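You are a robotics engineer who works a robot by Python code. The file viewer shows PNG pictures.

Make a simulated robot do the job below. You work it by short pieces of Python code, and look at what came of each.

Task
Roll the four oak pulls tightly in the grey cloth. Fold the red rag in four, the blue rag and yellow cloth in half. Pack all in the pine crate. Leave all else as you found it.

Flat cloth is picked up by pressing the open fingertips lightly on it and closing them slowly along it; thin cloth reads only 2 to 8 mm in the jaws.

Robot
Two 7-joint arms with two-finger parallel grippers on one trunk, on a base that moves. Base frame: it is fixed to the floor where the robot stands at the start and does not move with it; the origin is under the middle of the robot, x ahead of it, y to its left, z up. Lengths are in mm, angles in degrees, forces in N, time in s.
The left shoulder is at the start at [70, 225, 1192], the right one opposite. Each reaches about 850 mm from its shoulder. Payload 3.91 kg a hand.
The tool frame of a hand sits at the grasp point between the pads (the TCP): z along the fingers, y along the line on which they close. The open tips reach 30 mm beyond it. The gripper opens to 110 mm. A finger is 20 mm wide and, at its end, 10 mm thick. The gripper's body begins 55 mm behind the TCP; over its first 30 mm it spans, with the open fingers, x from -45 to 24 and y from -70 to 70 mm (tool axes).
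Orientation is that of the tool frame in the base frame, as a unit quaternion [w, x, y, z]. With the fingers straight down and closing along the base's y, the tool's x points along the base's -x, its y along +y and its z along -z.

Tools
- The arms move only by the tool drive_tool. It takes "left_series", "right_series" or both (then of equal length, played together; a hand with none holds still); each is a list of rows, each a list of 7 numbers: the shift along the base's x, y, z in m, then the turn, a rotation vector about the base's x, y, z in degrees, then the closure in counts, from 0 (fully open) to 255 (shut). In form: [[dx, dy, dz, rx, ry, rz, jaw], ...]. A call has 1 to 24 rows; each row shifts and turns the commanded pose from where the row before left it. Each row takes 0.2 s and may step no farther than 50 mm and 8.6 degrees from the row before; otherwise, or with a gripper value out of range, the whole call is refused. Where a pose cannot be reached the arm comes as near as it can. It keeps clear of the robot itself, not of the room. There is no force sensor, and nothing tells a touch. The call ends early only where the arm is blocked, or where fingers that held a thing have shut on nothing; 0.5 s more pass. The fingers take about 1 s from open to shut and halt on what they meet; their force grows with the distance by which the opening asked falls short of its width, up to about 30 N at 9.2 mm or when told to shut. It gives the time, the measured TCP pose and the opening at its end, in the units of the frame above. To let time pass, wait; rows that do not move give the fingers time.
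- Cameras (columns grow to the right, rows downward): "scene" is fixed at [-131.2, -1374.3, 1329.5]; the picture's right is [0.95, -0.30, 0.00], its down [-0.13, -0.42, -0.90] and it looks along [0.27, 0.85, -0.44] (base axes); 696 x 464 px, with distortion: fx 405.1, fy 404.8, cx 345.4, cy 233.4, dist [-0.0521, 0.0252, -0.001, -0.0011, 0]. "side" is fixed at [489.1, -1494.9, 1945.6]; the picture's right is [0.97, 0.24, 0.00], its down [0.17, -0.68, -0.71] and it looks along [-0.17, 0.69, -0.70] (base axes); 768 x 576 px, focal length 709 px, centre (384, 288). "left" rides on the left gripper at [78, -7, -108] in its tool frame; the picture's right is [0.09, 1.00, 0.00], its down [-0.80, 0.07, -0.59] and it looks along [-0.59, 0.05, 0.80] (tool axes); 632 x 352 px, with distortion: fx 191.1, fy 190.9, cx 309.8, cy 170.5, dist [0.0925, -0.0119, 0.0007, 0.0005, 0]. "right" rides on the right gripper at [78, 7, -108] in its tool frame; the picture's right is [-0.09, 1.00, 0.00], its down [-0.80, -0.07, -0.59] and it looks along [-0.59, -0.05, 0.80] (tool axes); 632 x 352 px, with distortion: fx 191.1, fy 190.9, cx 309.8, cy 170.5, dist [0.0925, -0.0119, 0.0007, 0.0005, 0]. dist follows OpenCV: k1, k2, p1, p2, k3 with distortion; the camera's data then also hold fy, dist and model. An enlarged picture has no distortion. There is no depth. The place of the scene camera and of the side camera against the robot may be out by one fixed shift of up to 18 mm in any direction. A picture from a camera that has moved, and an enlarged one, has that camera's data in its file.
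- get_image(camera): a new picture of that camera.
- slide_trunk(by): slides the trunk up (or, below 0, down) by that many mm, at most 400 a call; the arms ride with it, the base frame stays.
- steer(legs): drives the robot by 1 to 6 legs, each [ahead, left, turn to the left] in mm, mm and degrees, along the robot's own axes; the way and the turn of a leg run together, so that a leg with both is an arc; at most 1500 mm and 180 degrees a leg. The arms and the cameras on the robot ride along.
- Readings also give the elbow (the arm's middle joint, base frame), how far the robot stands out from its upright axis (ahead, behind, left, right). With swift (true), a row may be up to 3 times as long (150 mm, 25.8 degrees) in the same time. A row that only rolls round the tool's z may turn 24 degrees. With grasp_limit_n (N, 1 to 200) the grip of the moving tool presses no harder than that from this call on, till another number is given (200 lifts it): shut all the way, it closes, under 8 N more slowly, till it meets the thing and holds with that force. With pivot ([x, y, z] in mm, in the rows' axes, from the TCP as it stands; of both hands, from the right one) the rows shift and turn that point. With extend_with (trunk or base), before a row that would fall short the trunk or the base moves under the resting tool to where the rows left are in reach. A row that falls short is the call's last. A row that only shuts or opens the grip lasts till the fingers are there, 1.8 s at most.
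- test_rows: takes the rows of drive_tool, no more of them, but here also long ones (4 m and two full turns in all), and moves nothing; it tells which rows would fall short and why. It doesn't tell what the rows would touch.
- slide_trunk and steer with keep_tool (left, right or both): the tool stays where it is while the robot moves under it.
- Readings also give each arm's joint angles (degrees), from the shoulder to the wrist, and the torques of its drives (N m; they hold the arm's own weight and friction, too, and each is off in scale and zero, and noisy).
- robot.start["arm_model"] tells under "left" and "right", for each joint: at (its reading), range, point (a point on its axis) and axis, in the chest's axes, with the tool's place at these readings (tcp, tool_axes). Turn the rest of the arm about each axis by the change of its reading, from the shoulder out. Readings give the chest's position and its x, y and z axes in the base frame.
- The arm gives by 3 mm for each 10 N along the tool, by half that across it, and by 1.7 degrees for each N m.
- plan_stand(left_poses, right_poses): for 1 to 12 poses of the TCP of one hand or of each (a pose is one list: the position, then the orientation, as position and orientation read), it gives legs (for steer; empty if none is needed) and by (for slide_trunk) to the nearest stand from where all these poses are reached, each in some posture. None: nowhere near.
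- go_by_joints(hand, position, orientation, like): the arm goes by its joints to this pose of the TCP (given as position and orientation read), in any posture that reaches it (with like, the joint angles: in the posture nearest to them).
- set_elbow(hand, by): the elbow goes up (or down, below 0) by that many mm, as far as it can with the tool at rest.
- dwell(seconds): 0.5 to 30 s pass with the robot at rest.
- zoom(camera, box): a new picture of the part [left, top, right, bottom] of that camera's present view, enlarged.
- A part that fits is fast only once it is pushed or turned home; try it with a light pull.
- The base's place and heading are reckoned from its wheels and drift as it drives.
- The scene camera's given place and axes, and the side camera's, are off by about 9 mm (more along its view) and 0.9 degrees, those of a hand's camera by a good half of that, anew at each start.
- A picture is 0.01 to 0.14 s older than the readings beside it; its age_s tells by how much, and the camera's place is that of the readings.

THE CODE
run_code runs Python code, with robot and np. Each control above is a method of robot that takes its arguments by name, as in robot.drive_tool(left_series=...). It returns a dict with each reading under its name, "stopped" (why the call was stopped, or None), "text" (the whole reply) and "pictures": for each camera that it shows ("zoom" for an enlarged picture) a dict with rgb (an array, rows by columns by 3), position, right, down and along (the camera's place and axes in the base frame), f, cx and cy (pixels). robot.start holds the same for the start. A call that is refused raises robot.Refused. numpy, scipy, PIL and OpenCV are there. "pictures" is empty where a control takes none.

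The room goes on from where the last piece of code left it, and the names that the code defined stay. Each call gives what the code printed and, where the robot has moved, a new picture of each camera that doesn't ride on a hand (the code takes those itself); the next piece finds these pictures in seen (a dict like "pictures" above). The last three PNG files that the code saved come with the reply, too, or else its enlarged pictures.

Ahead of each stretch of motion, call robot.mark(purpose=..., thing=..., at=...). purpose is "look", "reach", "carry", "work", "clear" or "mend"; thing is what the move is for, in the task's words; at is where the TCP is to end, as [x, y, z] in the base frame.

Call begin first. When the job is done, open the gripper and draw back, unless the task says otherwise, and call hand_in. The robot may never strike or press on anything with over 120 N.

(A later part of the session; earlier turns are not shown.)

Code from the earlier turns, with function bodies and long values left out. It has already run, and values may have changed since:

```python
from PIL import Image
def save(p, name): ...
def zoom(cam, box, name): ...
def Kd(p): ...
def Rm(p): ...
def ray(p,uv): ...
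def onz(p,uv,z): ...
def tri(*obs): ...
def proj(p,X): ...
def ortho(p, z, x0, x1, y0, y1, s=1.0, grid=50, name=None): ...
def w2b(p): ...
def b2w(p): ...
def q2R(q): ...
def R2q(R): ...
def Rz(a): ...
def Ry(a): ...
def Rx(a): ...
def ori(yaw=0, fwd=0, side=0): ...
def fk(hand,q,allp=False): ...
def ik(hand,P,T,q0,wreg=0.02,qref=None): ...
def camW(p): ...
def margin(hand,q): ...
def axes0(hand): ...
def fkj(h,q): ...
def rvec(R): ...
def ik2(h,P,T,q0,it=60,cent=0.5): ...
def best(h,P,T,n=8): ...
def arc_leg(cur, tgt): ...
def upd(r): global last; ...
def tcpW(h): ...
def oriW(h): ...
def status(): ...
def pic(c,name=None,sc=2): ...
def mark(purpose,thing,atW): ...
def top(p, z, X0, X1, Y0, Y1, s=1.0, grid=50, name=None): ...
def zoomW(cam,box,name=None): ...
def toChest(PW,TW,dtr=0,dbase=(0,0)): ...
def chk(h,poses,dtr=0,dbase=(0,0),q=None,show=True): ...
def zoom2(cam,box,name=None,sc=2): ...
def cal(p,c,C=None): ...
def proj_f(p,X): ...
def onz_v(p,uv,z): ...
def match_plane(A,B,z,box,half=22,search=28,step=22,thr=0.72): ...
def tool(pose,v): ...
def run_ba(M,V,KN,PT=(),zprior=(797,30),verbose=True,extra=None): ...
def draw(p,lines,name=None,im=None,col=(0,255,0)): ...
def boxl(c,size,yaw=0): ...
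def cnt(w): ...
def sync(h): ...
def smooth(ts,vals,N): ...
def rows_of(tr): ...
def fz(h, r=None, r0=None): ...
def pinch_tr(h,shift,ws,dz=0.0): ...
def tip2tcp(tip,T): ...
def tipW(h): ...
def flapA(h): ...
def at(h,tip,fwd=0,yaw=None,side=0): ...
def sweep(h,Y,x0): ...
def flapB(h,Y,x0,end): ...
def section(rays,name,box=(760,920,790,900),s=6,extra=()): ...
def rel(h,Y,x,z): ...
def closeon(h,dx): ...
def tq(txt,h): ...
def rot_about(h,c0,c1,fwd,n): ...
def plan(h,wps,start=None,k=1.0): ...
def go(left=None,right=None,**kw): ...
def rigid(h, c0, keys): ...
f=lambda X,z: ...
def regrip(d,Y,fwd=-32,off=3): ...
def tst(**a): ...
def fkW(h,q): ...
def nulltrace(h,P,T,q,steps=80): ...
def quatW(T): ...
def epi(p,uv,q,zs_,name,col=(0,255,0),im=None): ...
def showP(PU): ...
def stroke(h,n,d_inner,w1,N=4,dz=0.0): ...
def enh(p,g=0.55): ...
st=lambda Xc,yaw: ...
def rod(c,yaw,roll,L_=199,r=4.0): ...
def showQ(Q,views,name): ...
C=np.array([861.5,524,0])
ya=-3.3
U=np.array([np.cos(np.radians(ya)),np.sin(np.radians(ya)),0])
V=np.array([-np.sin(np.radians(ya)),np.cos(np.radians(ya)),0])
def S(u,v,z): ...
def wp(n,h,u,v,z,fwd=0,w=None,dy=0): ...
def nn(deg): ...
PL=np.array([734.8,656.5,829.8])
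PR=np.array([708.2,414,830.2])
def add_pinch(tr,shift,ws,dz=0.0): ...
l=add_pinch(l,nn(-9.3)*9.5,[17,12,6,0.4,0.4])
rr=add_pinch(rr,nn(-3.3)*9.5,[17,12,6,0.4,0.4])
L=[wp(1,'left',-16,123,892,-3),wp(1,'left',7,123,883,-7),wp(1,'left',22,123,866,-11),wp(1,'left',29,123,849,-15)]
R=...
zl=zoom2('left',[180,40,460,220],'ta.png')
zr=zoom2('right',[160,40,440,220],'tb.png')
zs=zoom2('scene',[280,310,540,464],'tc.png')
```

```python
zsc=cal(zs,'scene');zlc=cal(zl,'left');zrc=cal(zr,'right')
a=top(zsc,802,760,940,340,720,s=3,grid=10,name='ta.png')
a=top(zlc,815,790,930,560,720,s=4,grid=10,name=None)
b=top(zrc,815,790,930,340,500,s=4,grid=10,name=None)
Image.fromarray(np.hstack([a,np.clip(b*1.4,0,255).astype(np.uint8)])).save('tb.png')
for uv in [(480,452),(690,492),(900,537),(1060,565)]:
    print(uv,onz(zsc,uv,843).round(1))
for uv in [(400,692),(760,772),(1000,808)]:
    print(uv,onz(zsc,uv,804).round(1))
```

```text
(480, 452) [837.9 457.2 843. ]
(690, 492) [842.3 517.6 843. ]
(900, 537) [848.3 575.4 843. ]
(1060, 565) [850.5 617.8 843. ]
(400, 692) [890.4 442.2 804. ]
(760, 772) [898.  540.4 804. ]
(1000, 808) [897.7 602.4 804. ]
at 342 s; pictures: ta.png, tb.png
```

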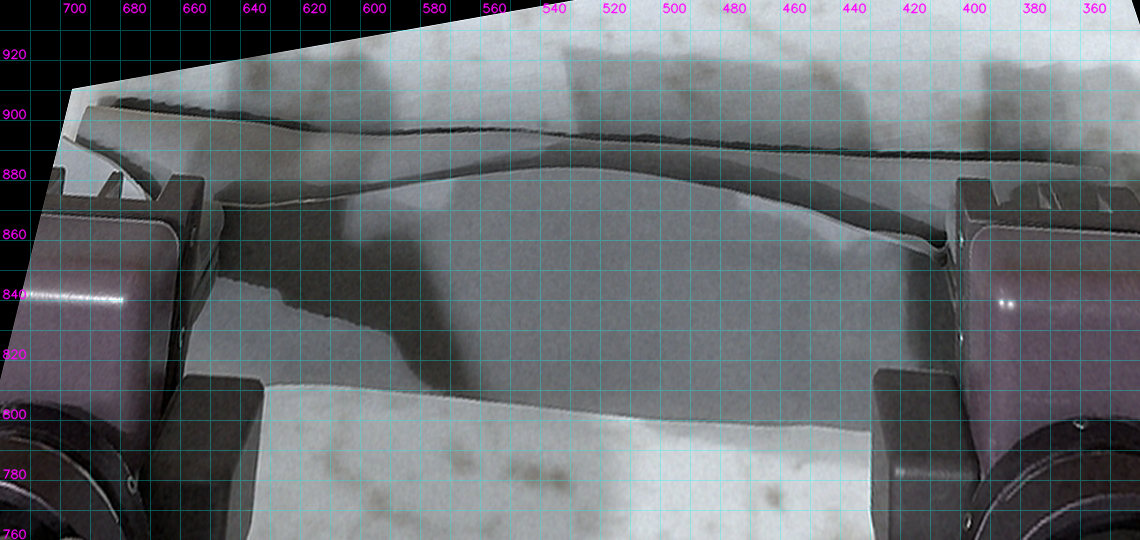

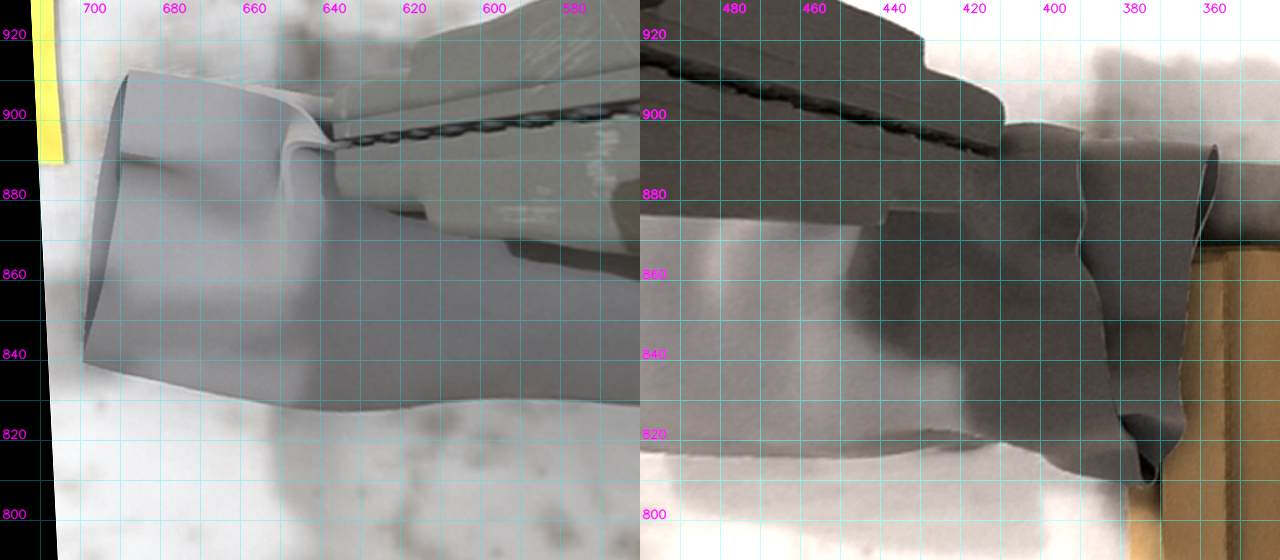

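```python
L=[wp(1,'left',29,123,844,-15),wp(1,'left',29,123,840,-15),wp(1,'left',33,123,838,-15,w=10),wp(1,'left',40,123,835,-15,w=20),wp(1,'left',52,123,842,-14,w=26),wp(2,'left',58,125,885,-6,w=40),wp(2,'left',30,150,915,8,w=60)]
R=[wp(1,'right',39,-118,838,-15),wp(1,'right',35,-118,830,-15),wp(1,'right',39,-118,828,-15,w=10),wp(1,'right',45,-118,826,-15,w=20),wp(1,'right',56,-118,834,-14,w=26),wp(2,'right',60,-120,882,-6,w=40),wp(2,'right',30,-150,915,8,w=60)]
print(tst(left=L,right=R))
mark('clear','grey cloth',L[-1][1])
r=go(left=L,right=R)
zl=zoom2('left',[180,40,460,220],'ta.png')
zr=zoom2('right',[160,40,440,220],'tb.png')
zs=zoom2('scene',[280,330,560,464],'tc.png')
```

```text
every row is in reach
left t 344.7 [896.7 671.6 946.2] off [ 0.8 -0.4  1.5] rot [ 0.3 -0.1  0.3] w 59.6 q [88, 37, -111, 100, -64, -13, 58] tq [16.51, 0.36, 9.43, 0.62, 0.02, -0.03, 0.12]
right t 344.7 [878.5 371.5 944.3] off [-0.2 -1.1 -0.4] rot [ 0.  -0.3 -0.2] w 60.0 q [90, 35, -115, 103, -62, -13, 69] tq [21.38, -0.13, 7.18, 0.52, 0.31, -0.02, -0.11]
at 345 s; pictures: scene, side, ta.png, tb.png, tc.png
```

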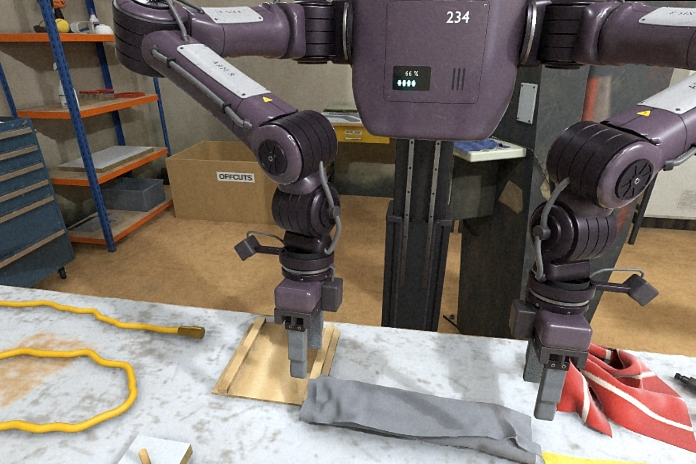

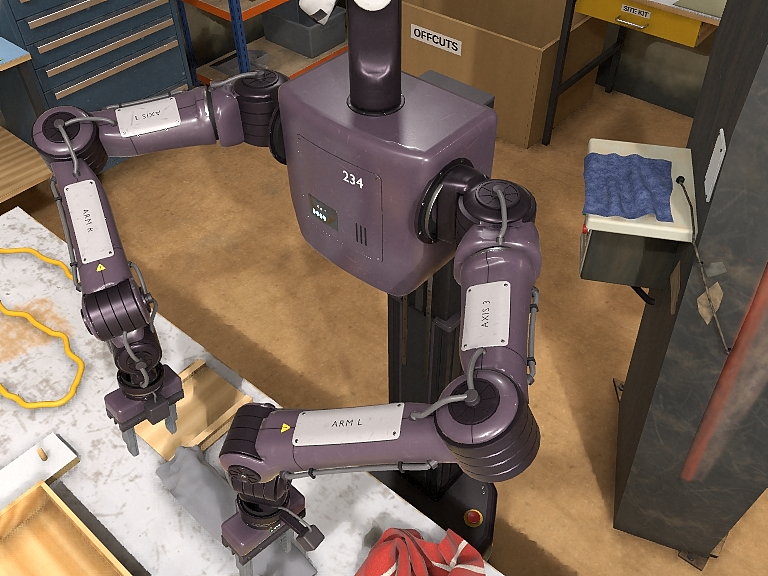

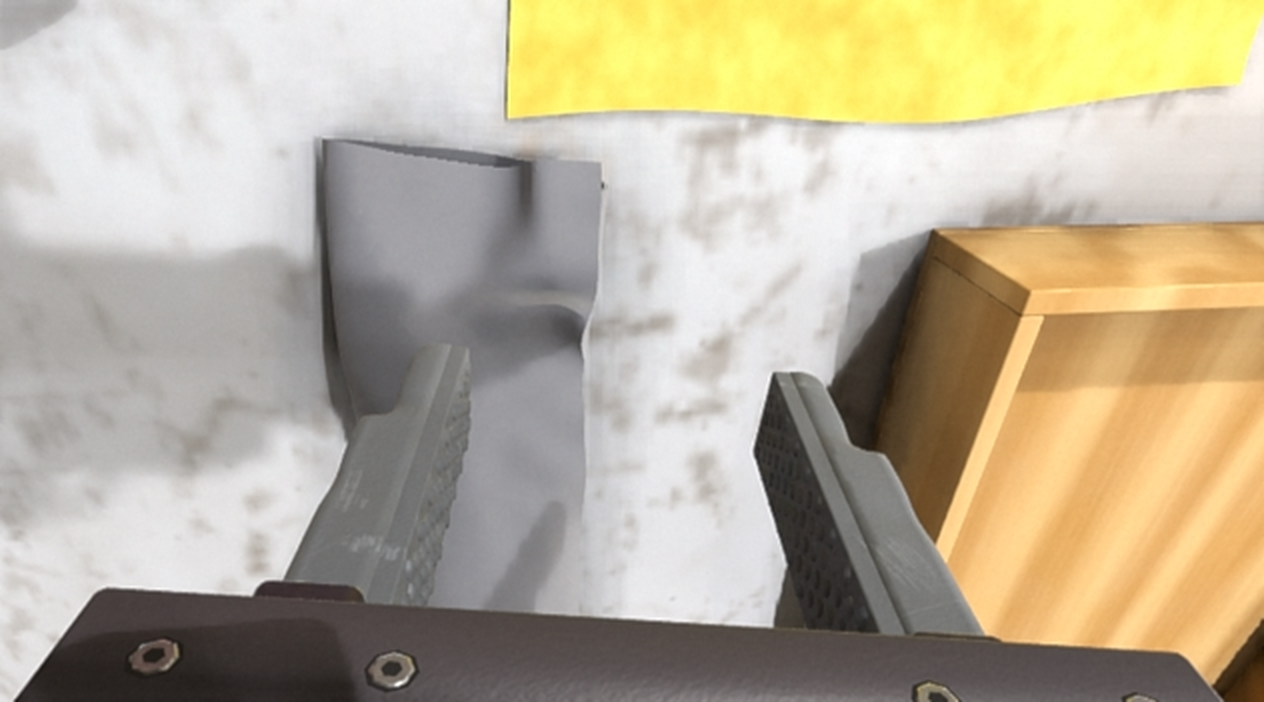

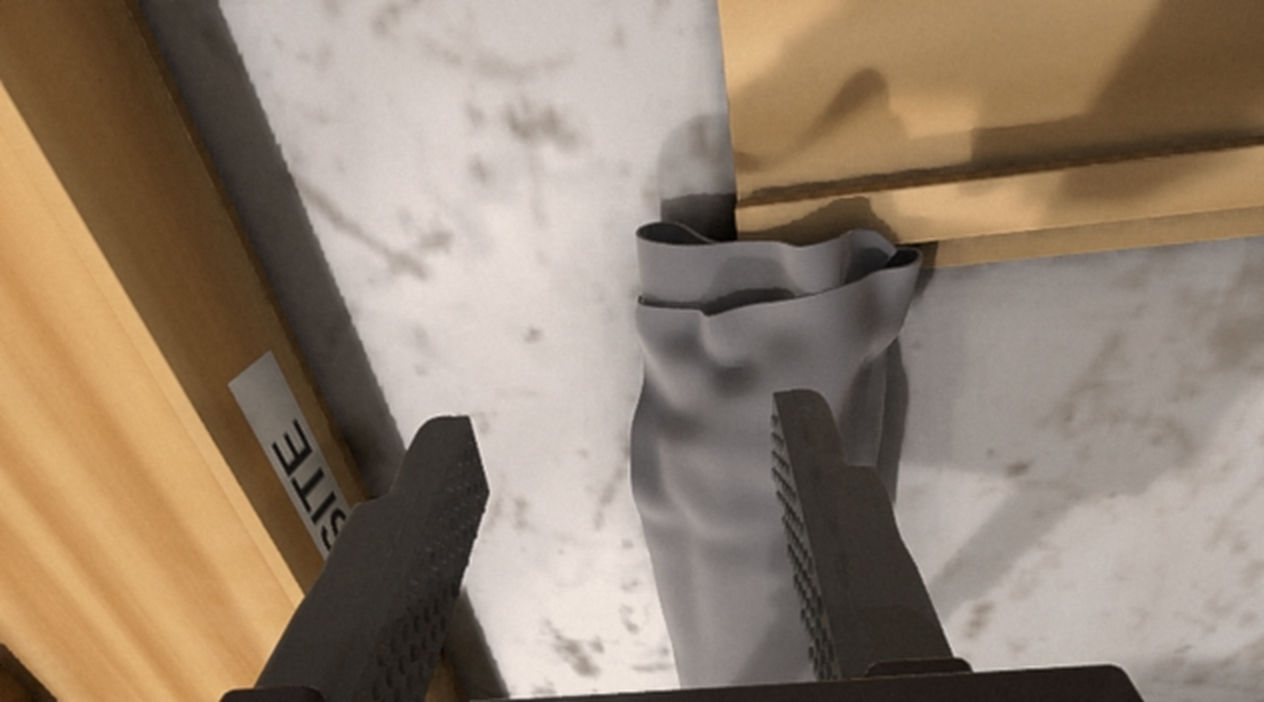

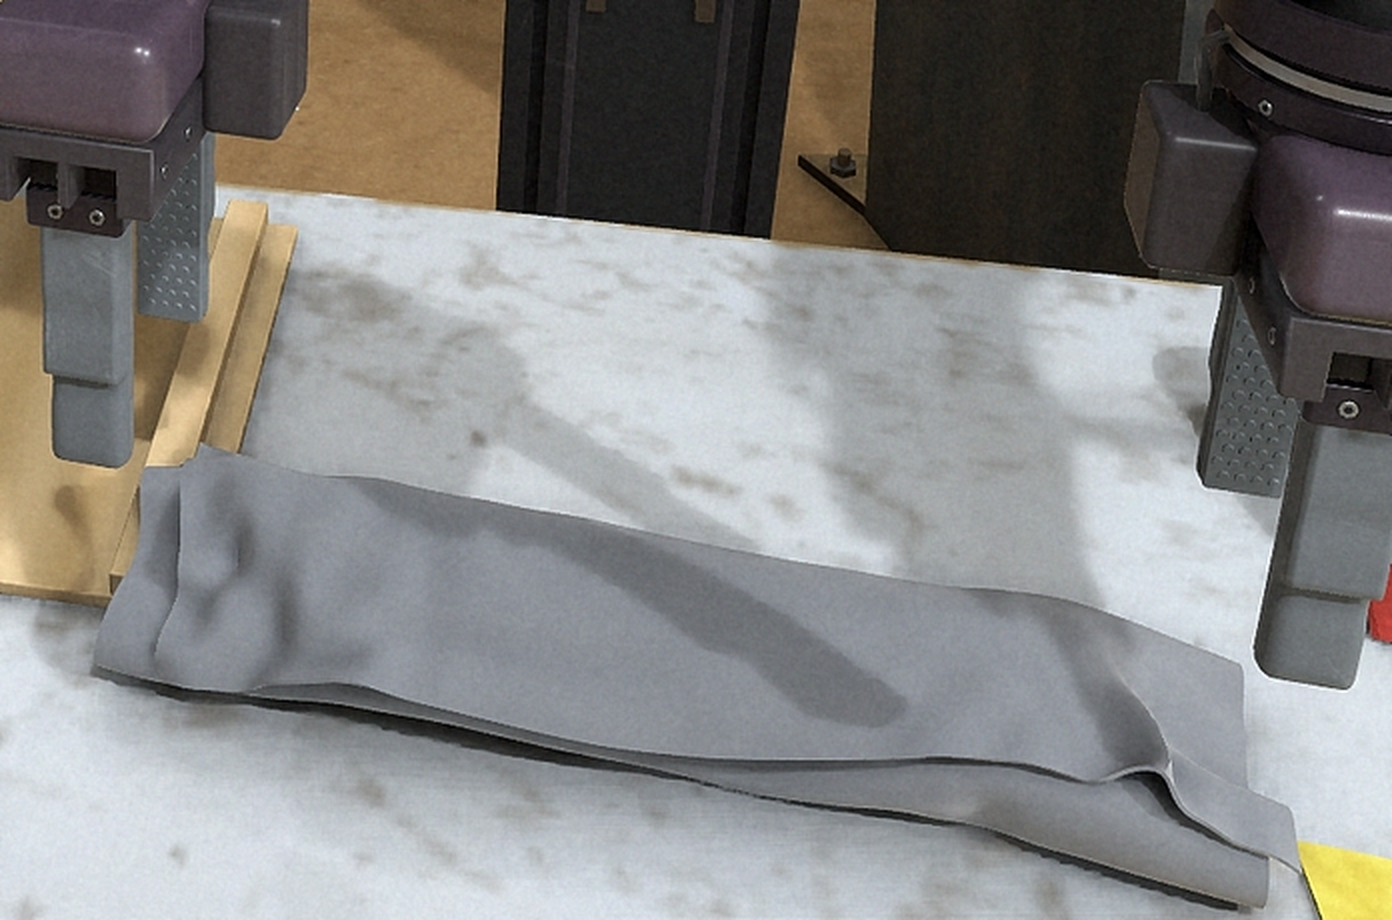

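```python
zsc=cal(zs,'scene');zlc=cal(zl,'left');zrc=cal(zr,'right')
z2=zoom2('side',[140,430,340,576],'tc.png');z2c=cal(z2,'side')
a=top(zlc,806,790,940,560,720,s=4,grid=10,name=None)
b=top(zrc,806,790,940,340,500,s=4,grid=10,name=None)
Image.fromarray(np.hstack([a,np.clip(b*1.4,0,255).astype(np.uint8)])).save('tb.png')
im=None
for uv,col in [((340,684),(0,255,0)),((480,722),(255,0,0)),((640,755),(0,255,255))]:
    im=epi(zsc,uv,zrc,[810,820,830,840],None,col,im)
im2=None
for uv,col in [((780,760),(0,255,0)),((930,758),(255,0,0)),((1090,780),(0,255,255)),((1295,865),(255,255,0))]:
    im2=epi(zsc,uv,zlc,[810,820,830,840,850],None,col,im2)
Image.fromarray(np.hstack([im2[100:,300:800],im[100:,500:1000]])).save('ta.png')
```

```text
at 345 s; pictures: tc.png, tb.png, ta.png
```

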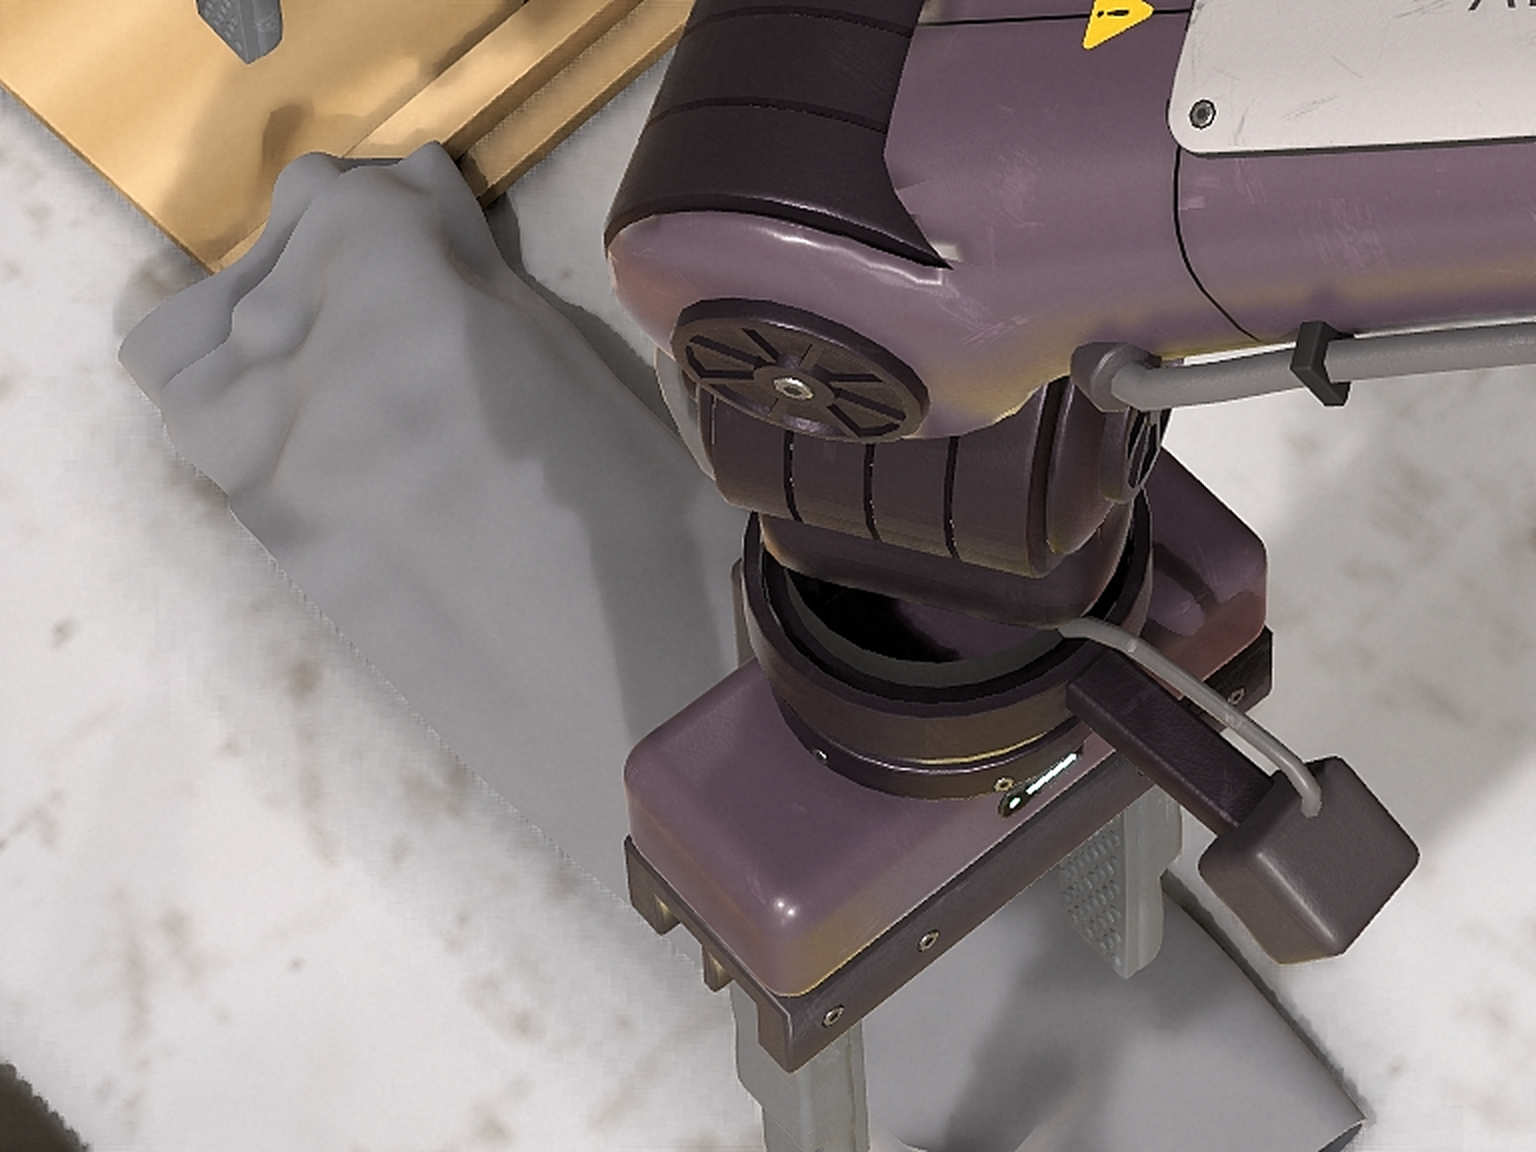

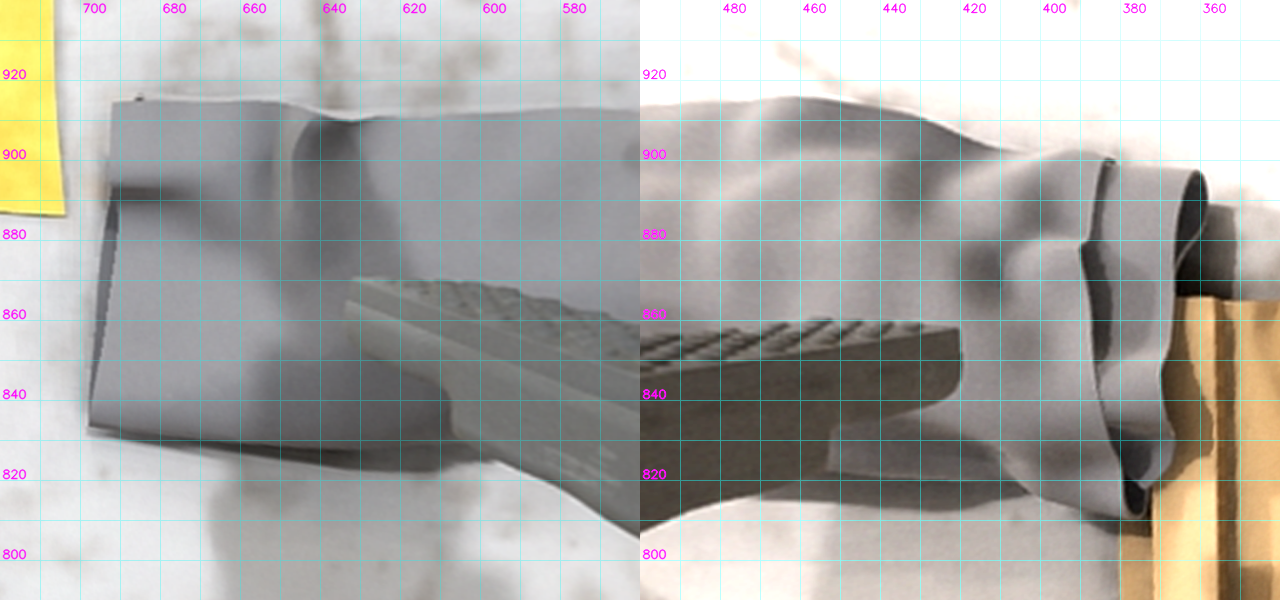

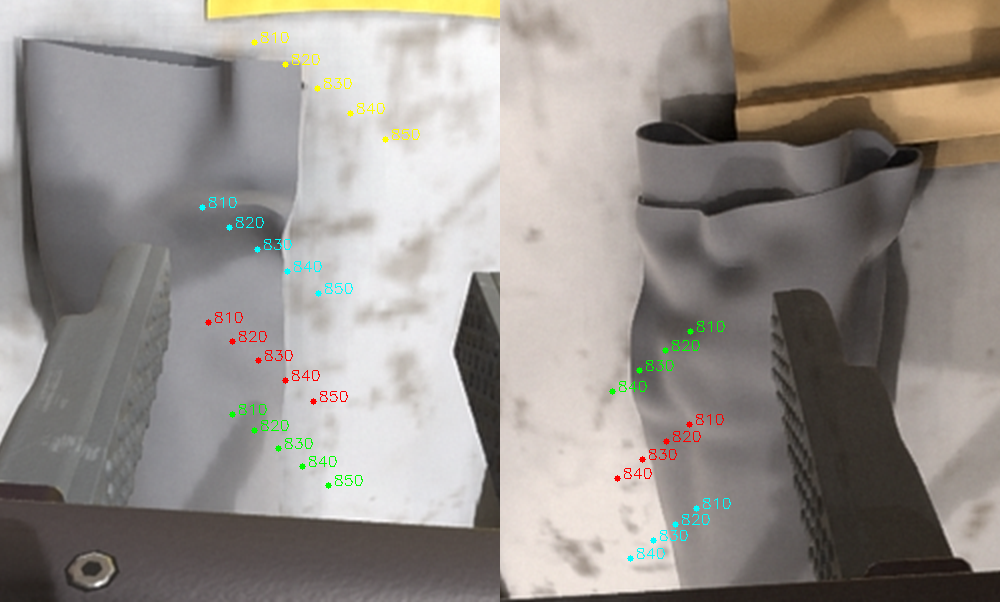

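```python
def firm(h,v):
    return [wp(3,h,-13,v,868,0,w=87),wp(1,h,-13,v,846,0,w=87),wp(1,h,-10.5,v,828,0,w=87),wp(1,h,-6.5,v,816,0,w=87),wp(1,h,-6.5,v,810,0,w=87),wp(1,h,-10,v,807,0,w=80),wp(1,h,-13,v,804.5,0,w=74)]
L=firm('left',63);R=firm('right',-63)
print(tst(left=L,right=R))
mark('work','grey cloth',L[-1][1])
r=go(left=L,right=R)
zl=zoom2('left',[180,40,460,220],'ta.png')
zr=zoom2('right',[160,40,440,220],'tb.png')
zs=zoom2('scene',[280,330,560,464],'tc.png')
```

```text
every row is in reach
left t 347.0 [853.8 586.9 835.1] off [ 1.7 -0.8  0.6] rot [0.2 0.2 0.3] w 73.6 q [74, 18, -114, 82, -60, -11, 62] tq [16.45, 0.21, 9.1, 1.33, -0.07, 0.07, 0.07]
right t 347.0 [844.5 461.3 833.9] off [-0.4 -0.6 -0.6] rot [-0.2  0.2 -0.2] w 74.0 q [76, 15, -117, 82, -58, -10, 71] tq [22.25, 0.53, 6.27, 1.64, -0.12, 0.1, -0.04]
at 347 s; pictures: scene, side, ta.png, tb.png, tc.png
```

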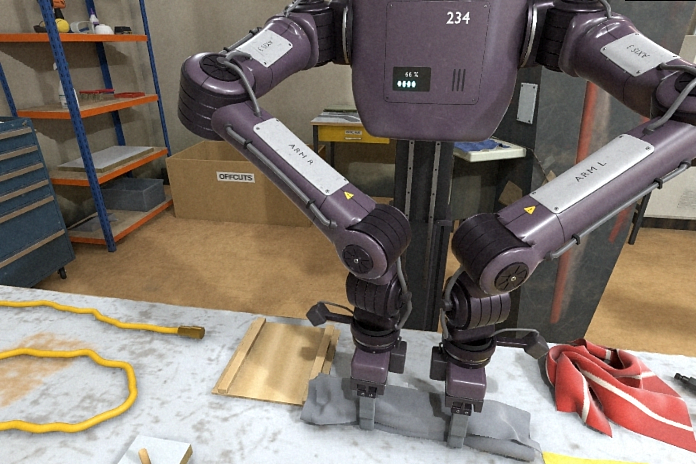

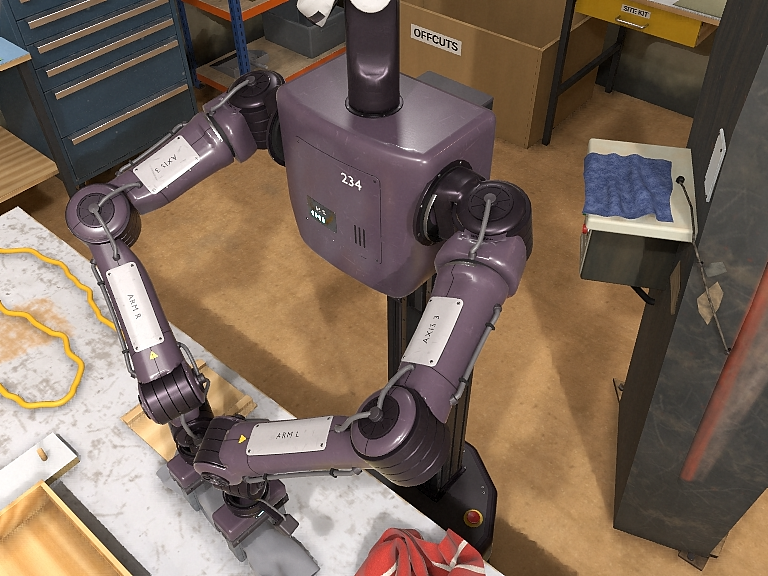

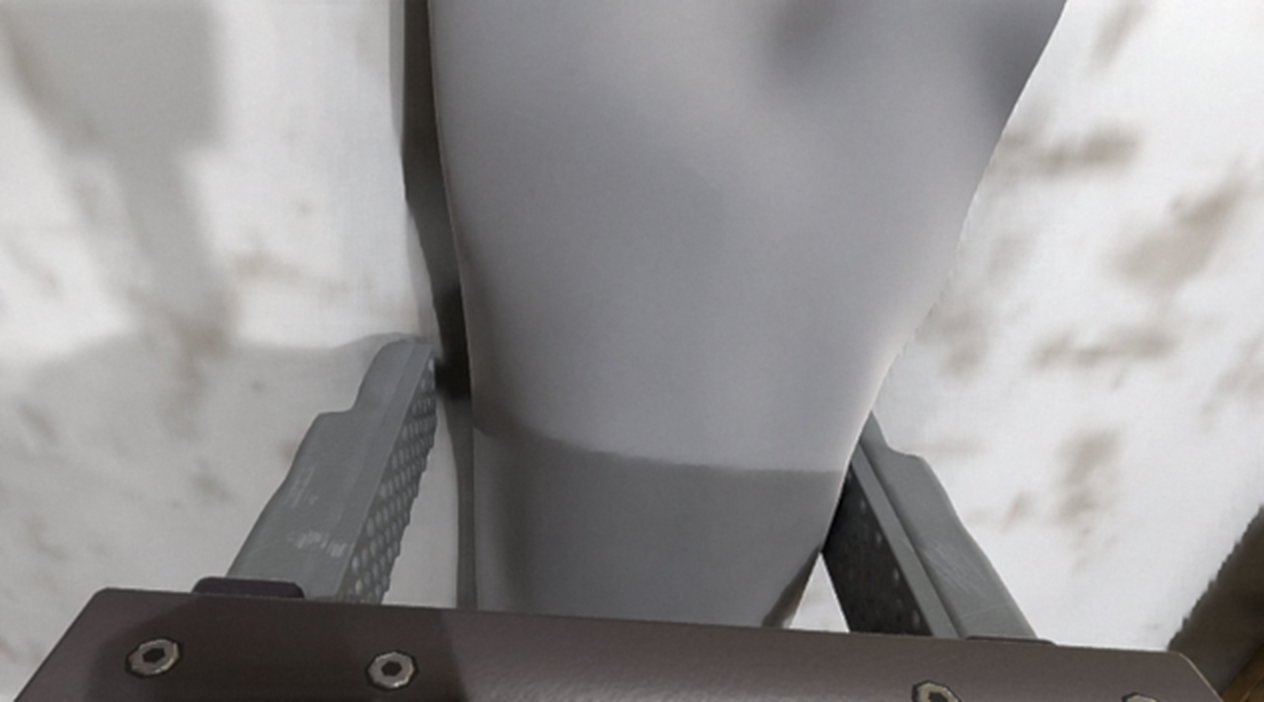

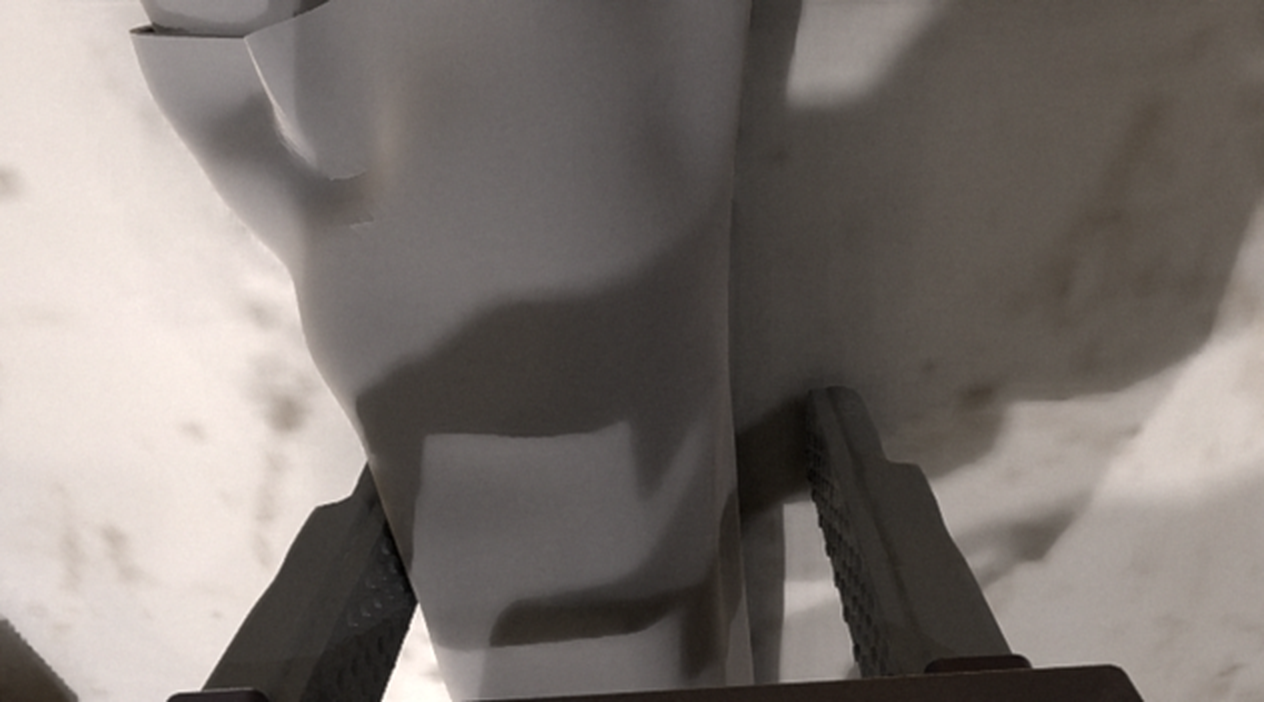

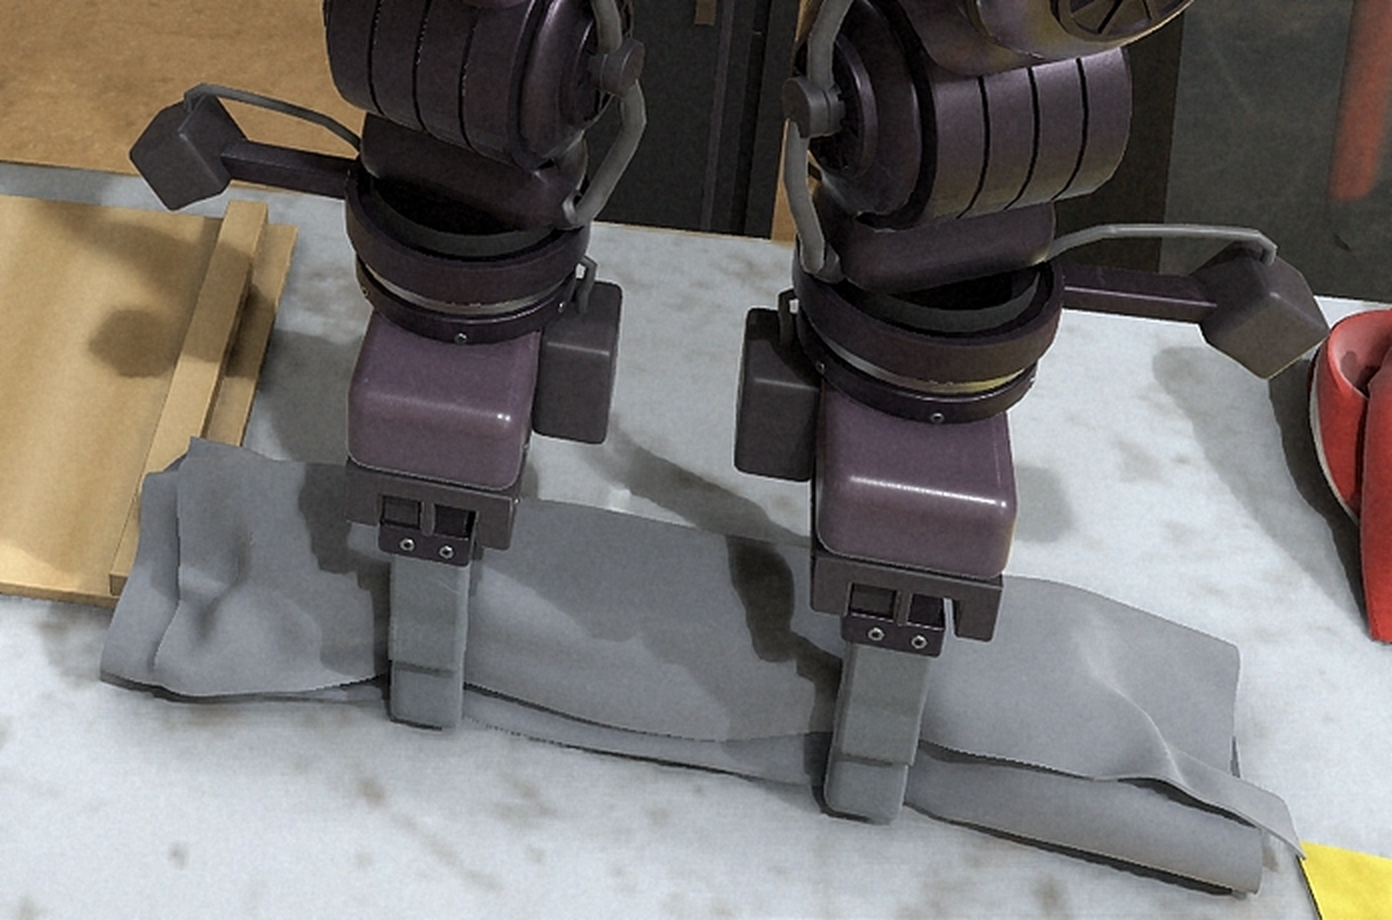

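```python
def cl(h,v):
    return [wp(1,h,-9,v,804.5,0,w=65),wp(1,h,-5,v,804.5,0,w=56),wp(1,h,-2,v,804.5,0,w=49),wp(1,h,-0.5,v,804.5,0,w=43),wp(1,h,-0.5,v,804.5,0,w=34)]
L=cl('left',63);R=cl('right',-63)
r=go(left=L,right=R,grasp_limit_n=8)
zl=zoom2('left',[180,40,460,220],'ta.png')
zr=zoom2('right',[160,40,440,220],'tb.png')
zs=zoom2('scene',[280,330,560,464],'tc.png')
```

```text
left t 350.1 [865.7 586.1 835.6] off [ 1.1 -0.8  1.1] rot [0.2 0.2 0.3] w 44.8 q [74, 18, -113, 80, -60, -10, 60] tq [16.26, -0.55, 7.93, 0.57, 0.06, -0.22, 0.03]
right t 350.1 [857.3 460.9 834.1] off [-0.1 -0.3 -0.4] rot [-0.1 -0.  -0.2] w 44.4 q [76, 14, -116, 80, -58, -9, 69] tq [21.69, -0.32, 6.23, 1.61, 0.07, 0.01, -0.07]
at 350 s; pictures: scene, side, ta.png, tb.png, tc.png
```

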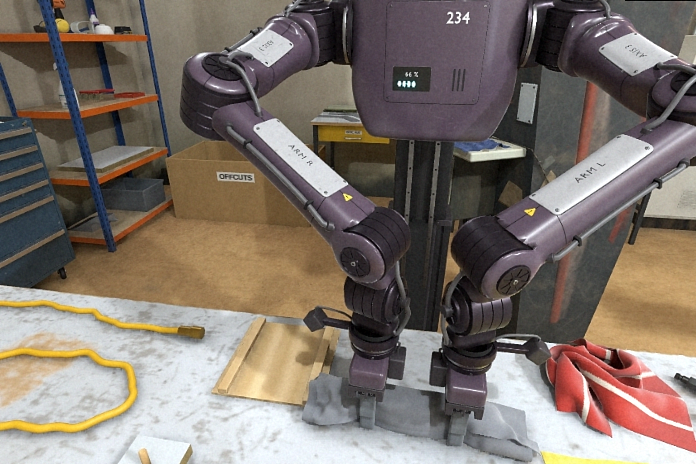

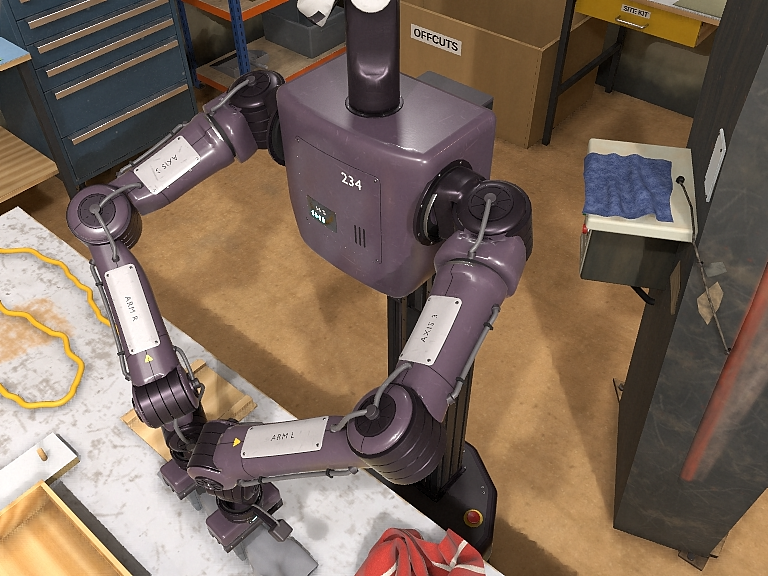

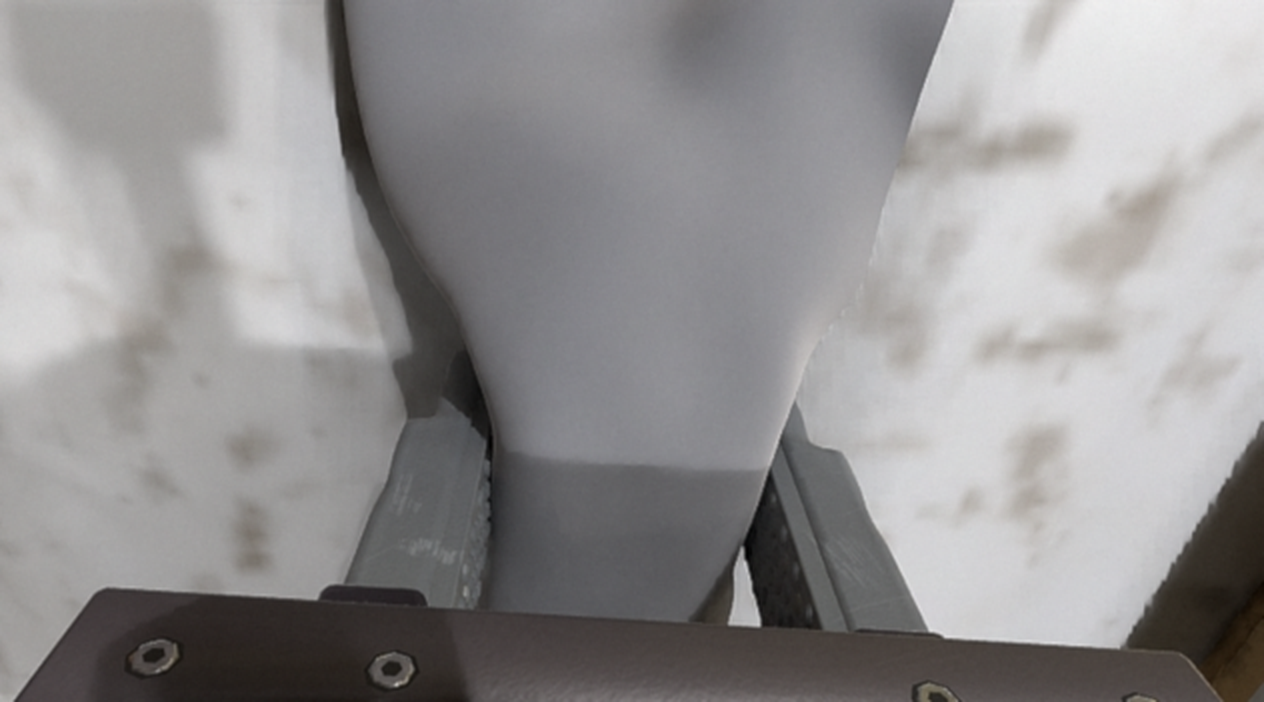

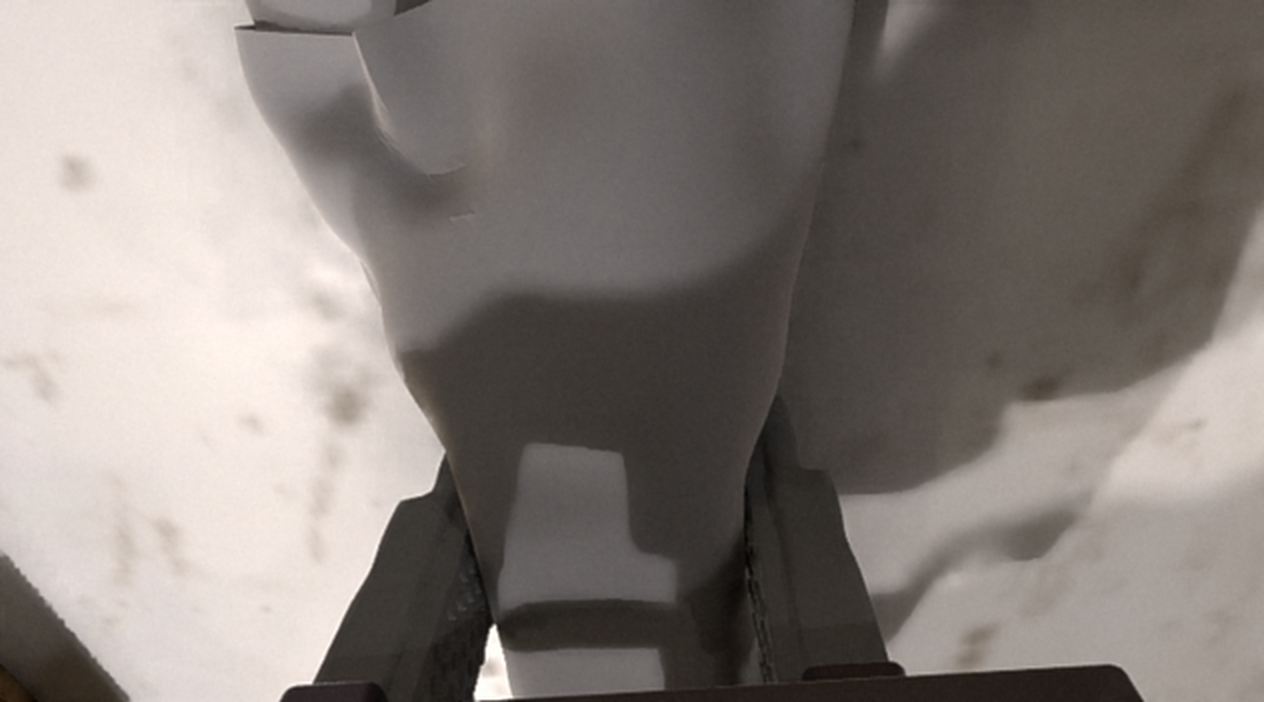

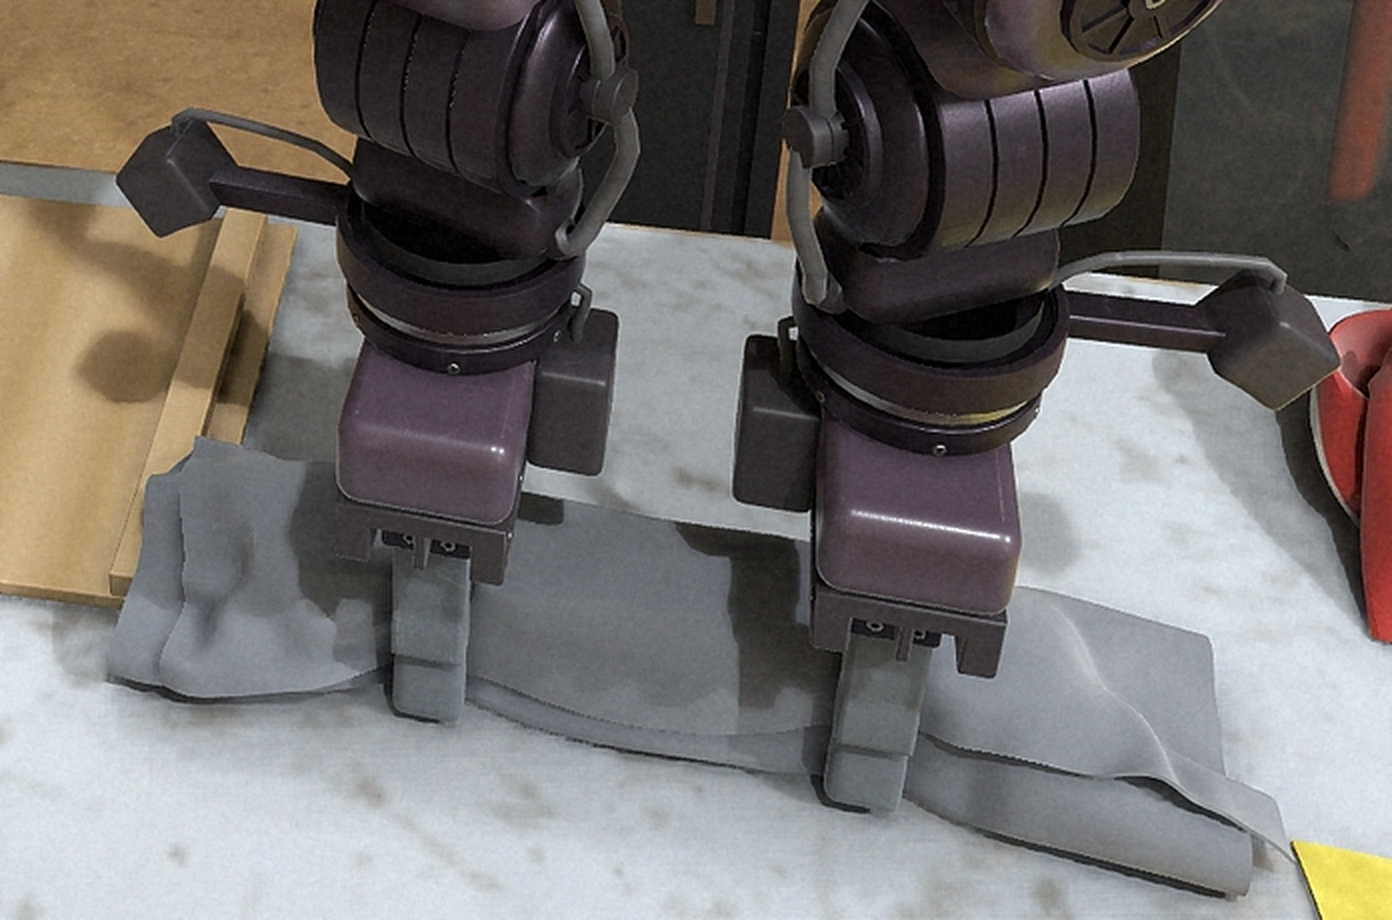

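```python
C0=C.copy()
def frame(c,y):
    global C,ya,U,V
    C=np.array([c[0],c[1],0.]);ya=y
    U=np.array([np.cos(np.radians(ya)),np.sin(np.radians(ya)),0]);V=np.array([-np.sin(np.radians(ya)),np.cos(np.radians(ya)),0])
L=[];R=[]
for n,c,y,z in [(2,(866,524),-3.3,818),(2,(905,518),-2,826),(2,(946,510),-0.3,816),(2,(951,509),0,804.8)]:
    frame(c,y);L.append(wp(n,'left',-0.5,63,z));R.append(wp(n,'right',-0.5,-63,z))
print(tst(left=L,right=R))
mark('carry','grey cloth',L[-1][1])
r=go(left=L,right=R)
zs=zoom2('scene',[280,350,560,464],'tc.png')
```

```text
every row is in reach
left t 352.2 [951.2 570.7 839.4] off [ 0.7 -1.3  4.6] rot [-0.3  0.3  0.2] w 42.8 q [74, 6, -112, 52, -61, 1, 51] tq [15.52, -0.28, 5.21, -1.25, 0.5, -0.5, 0.09]
right t 352.2 [950.3 446.2 838.7] off [-0.2  0.2  3.9] rot [-0.1  0.2  0.1] w 44.0 q [76, 6, -118, 55, -58, 5, 53] tq [21.12, -0.14, 3.42, -2.06, 0.35, -0.35, -0.09]
at 352 s; pictures: scene, side, tc.png
```

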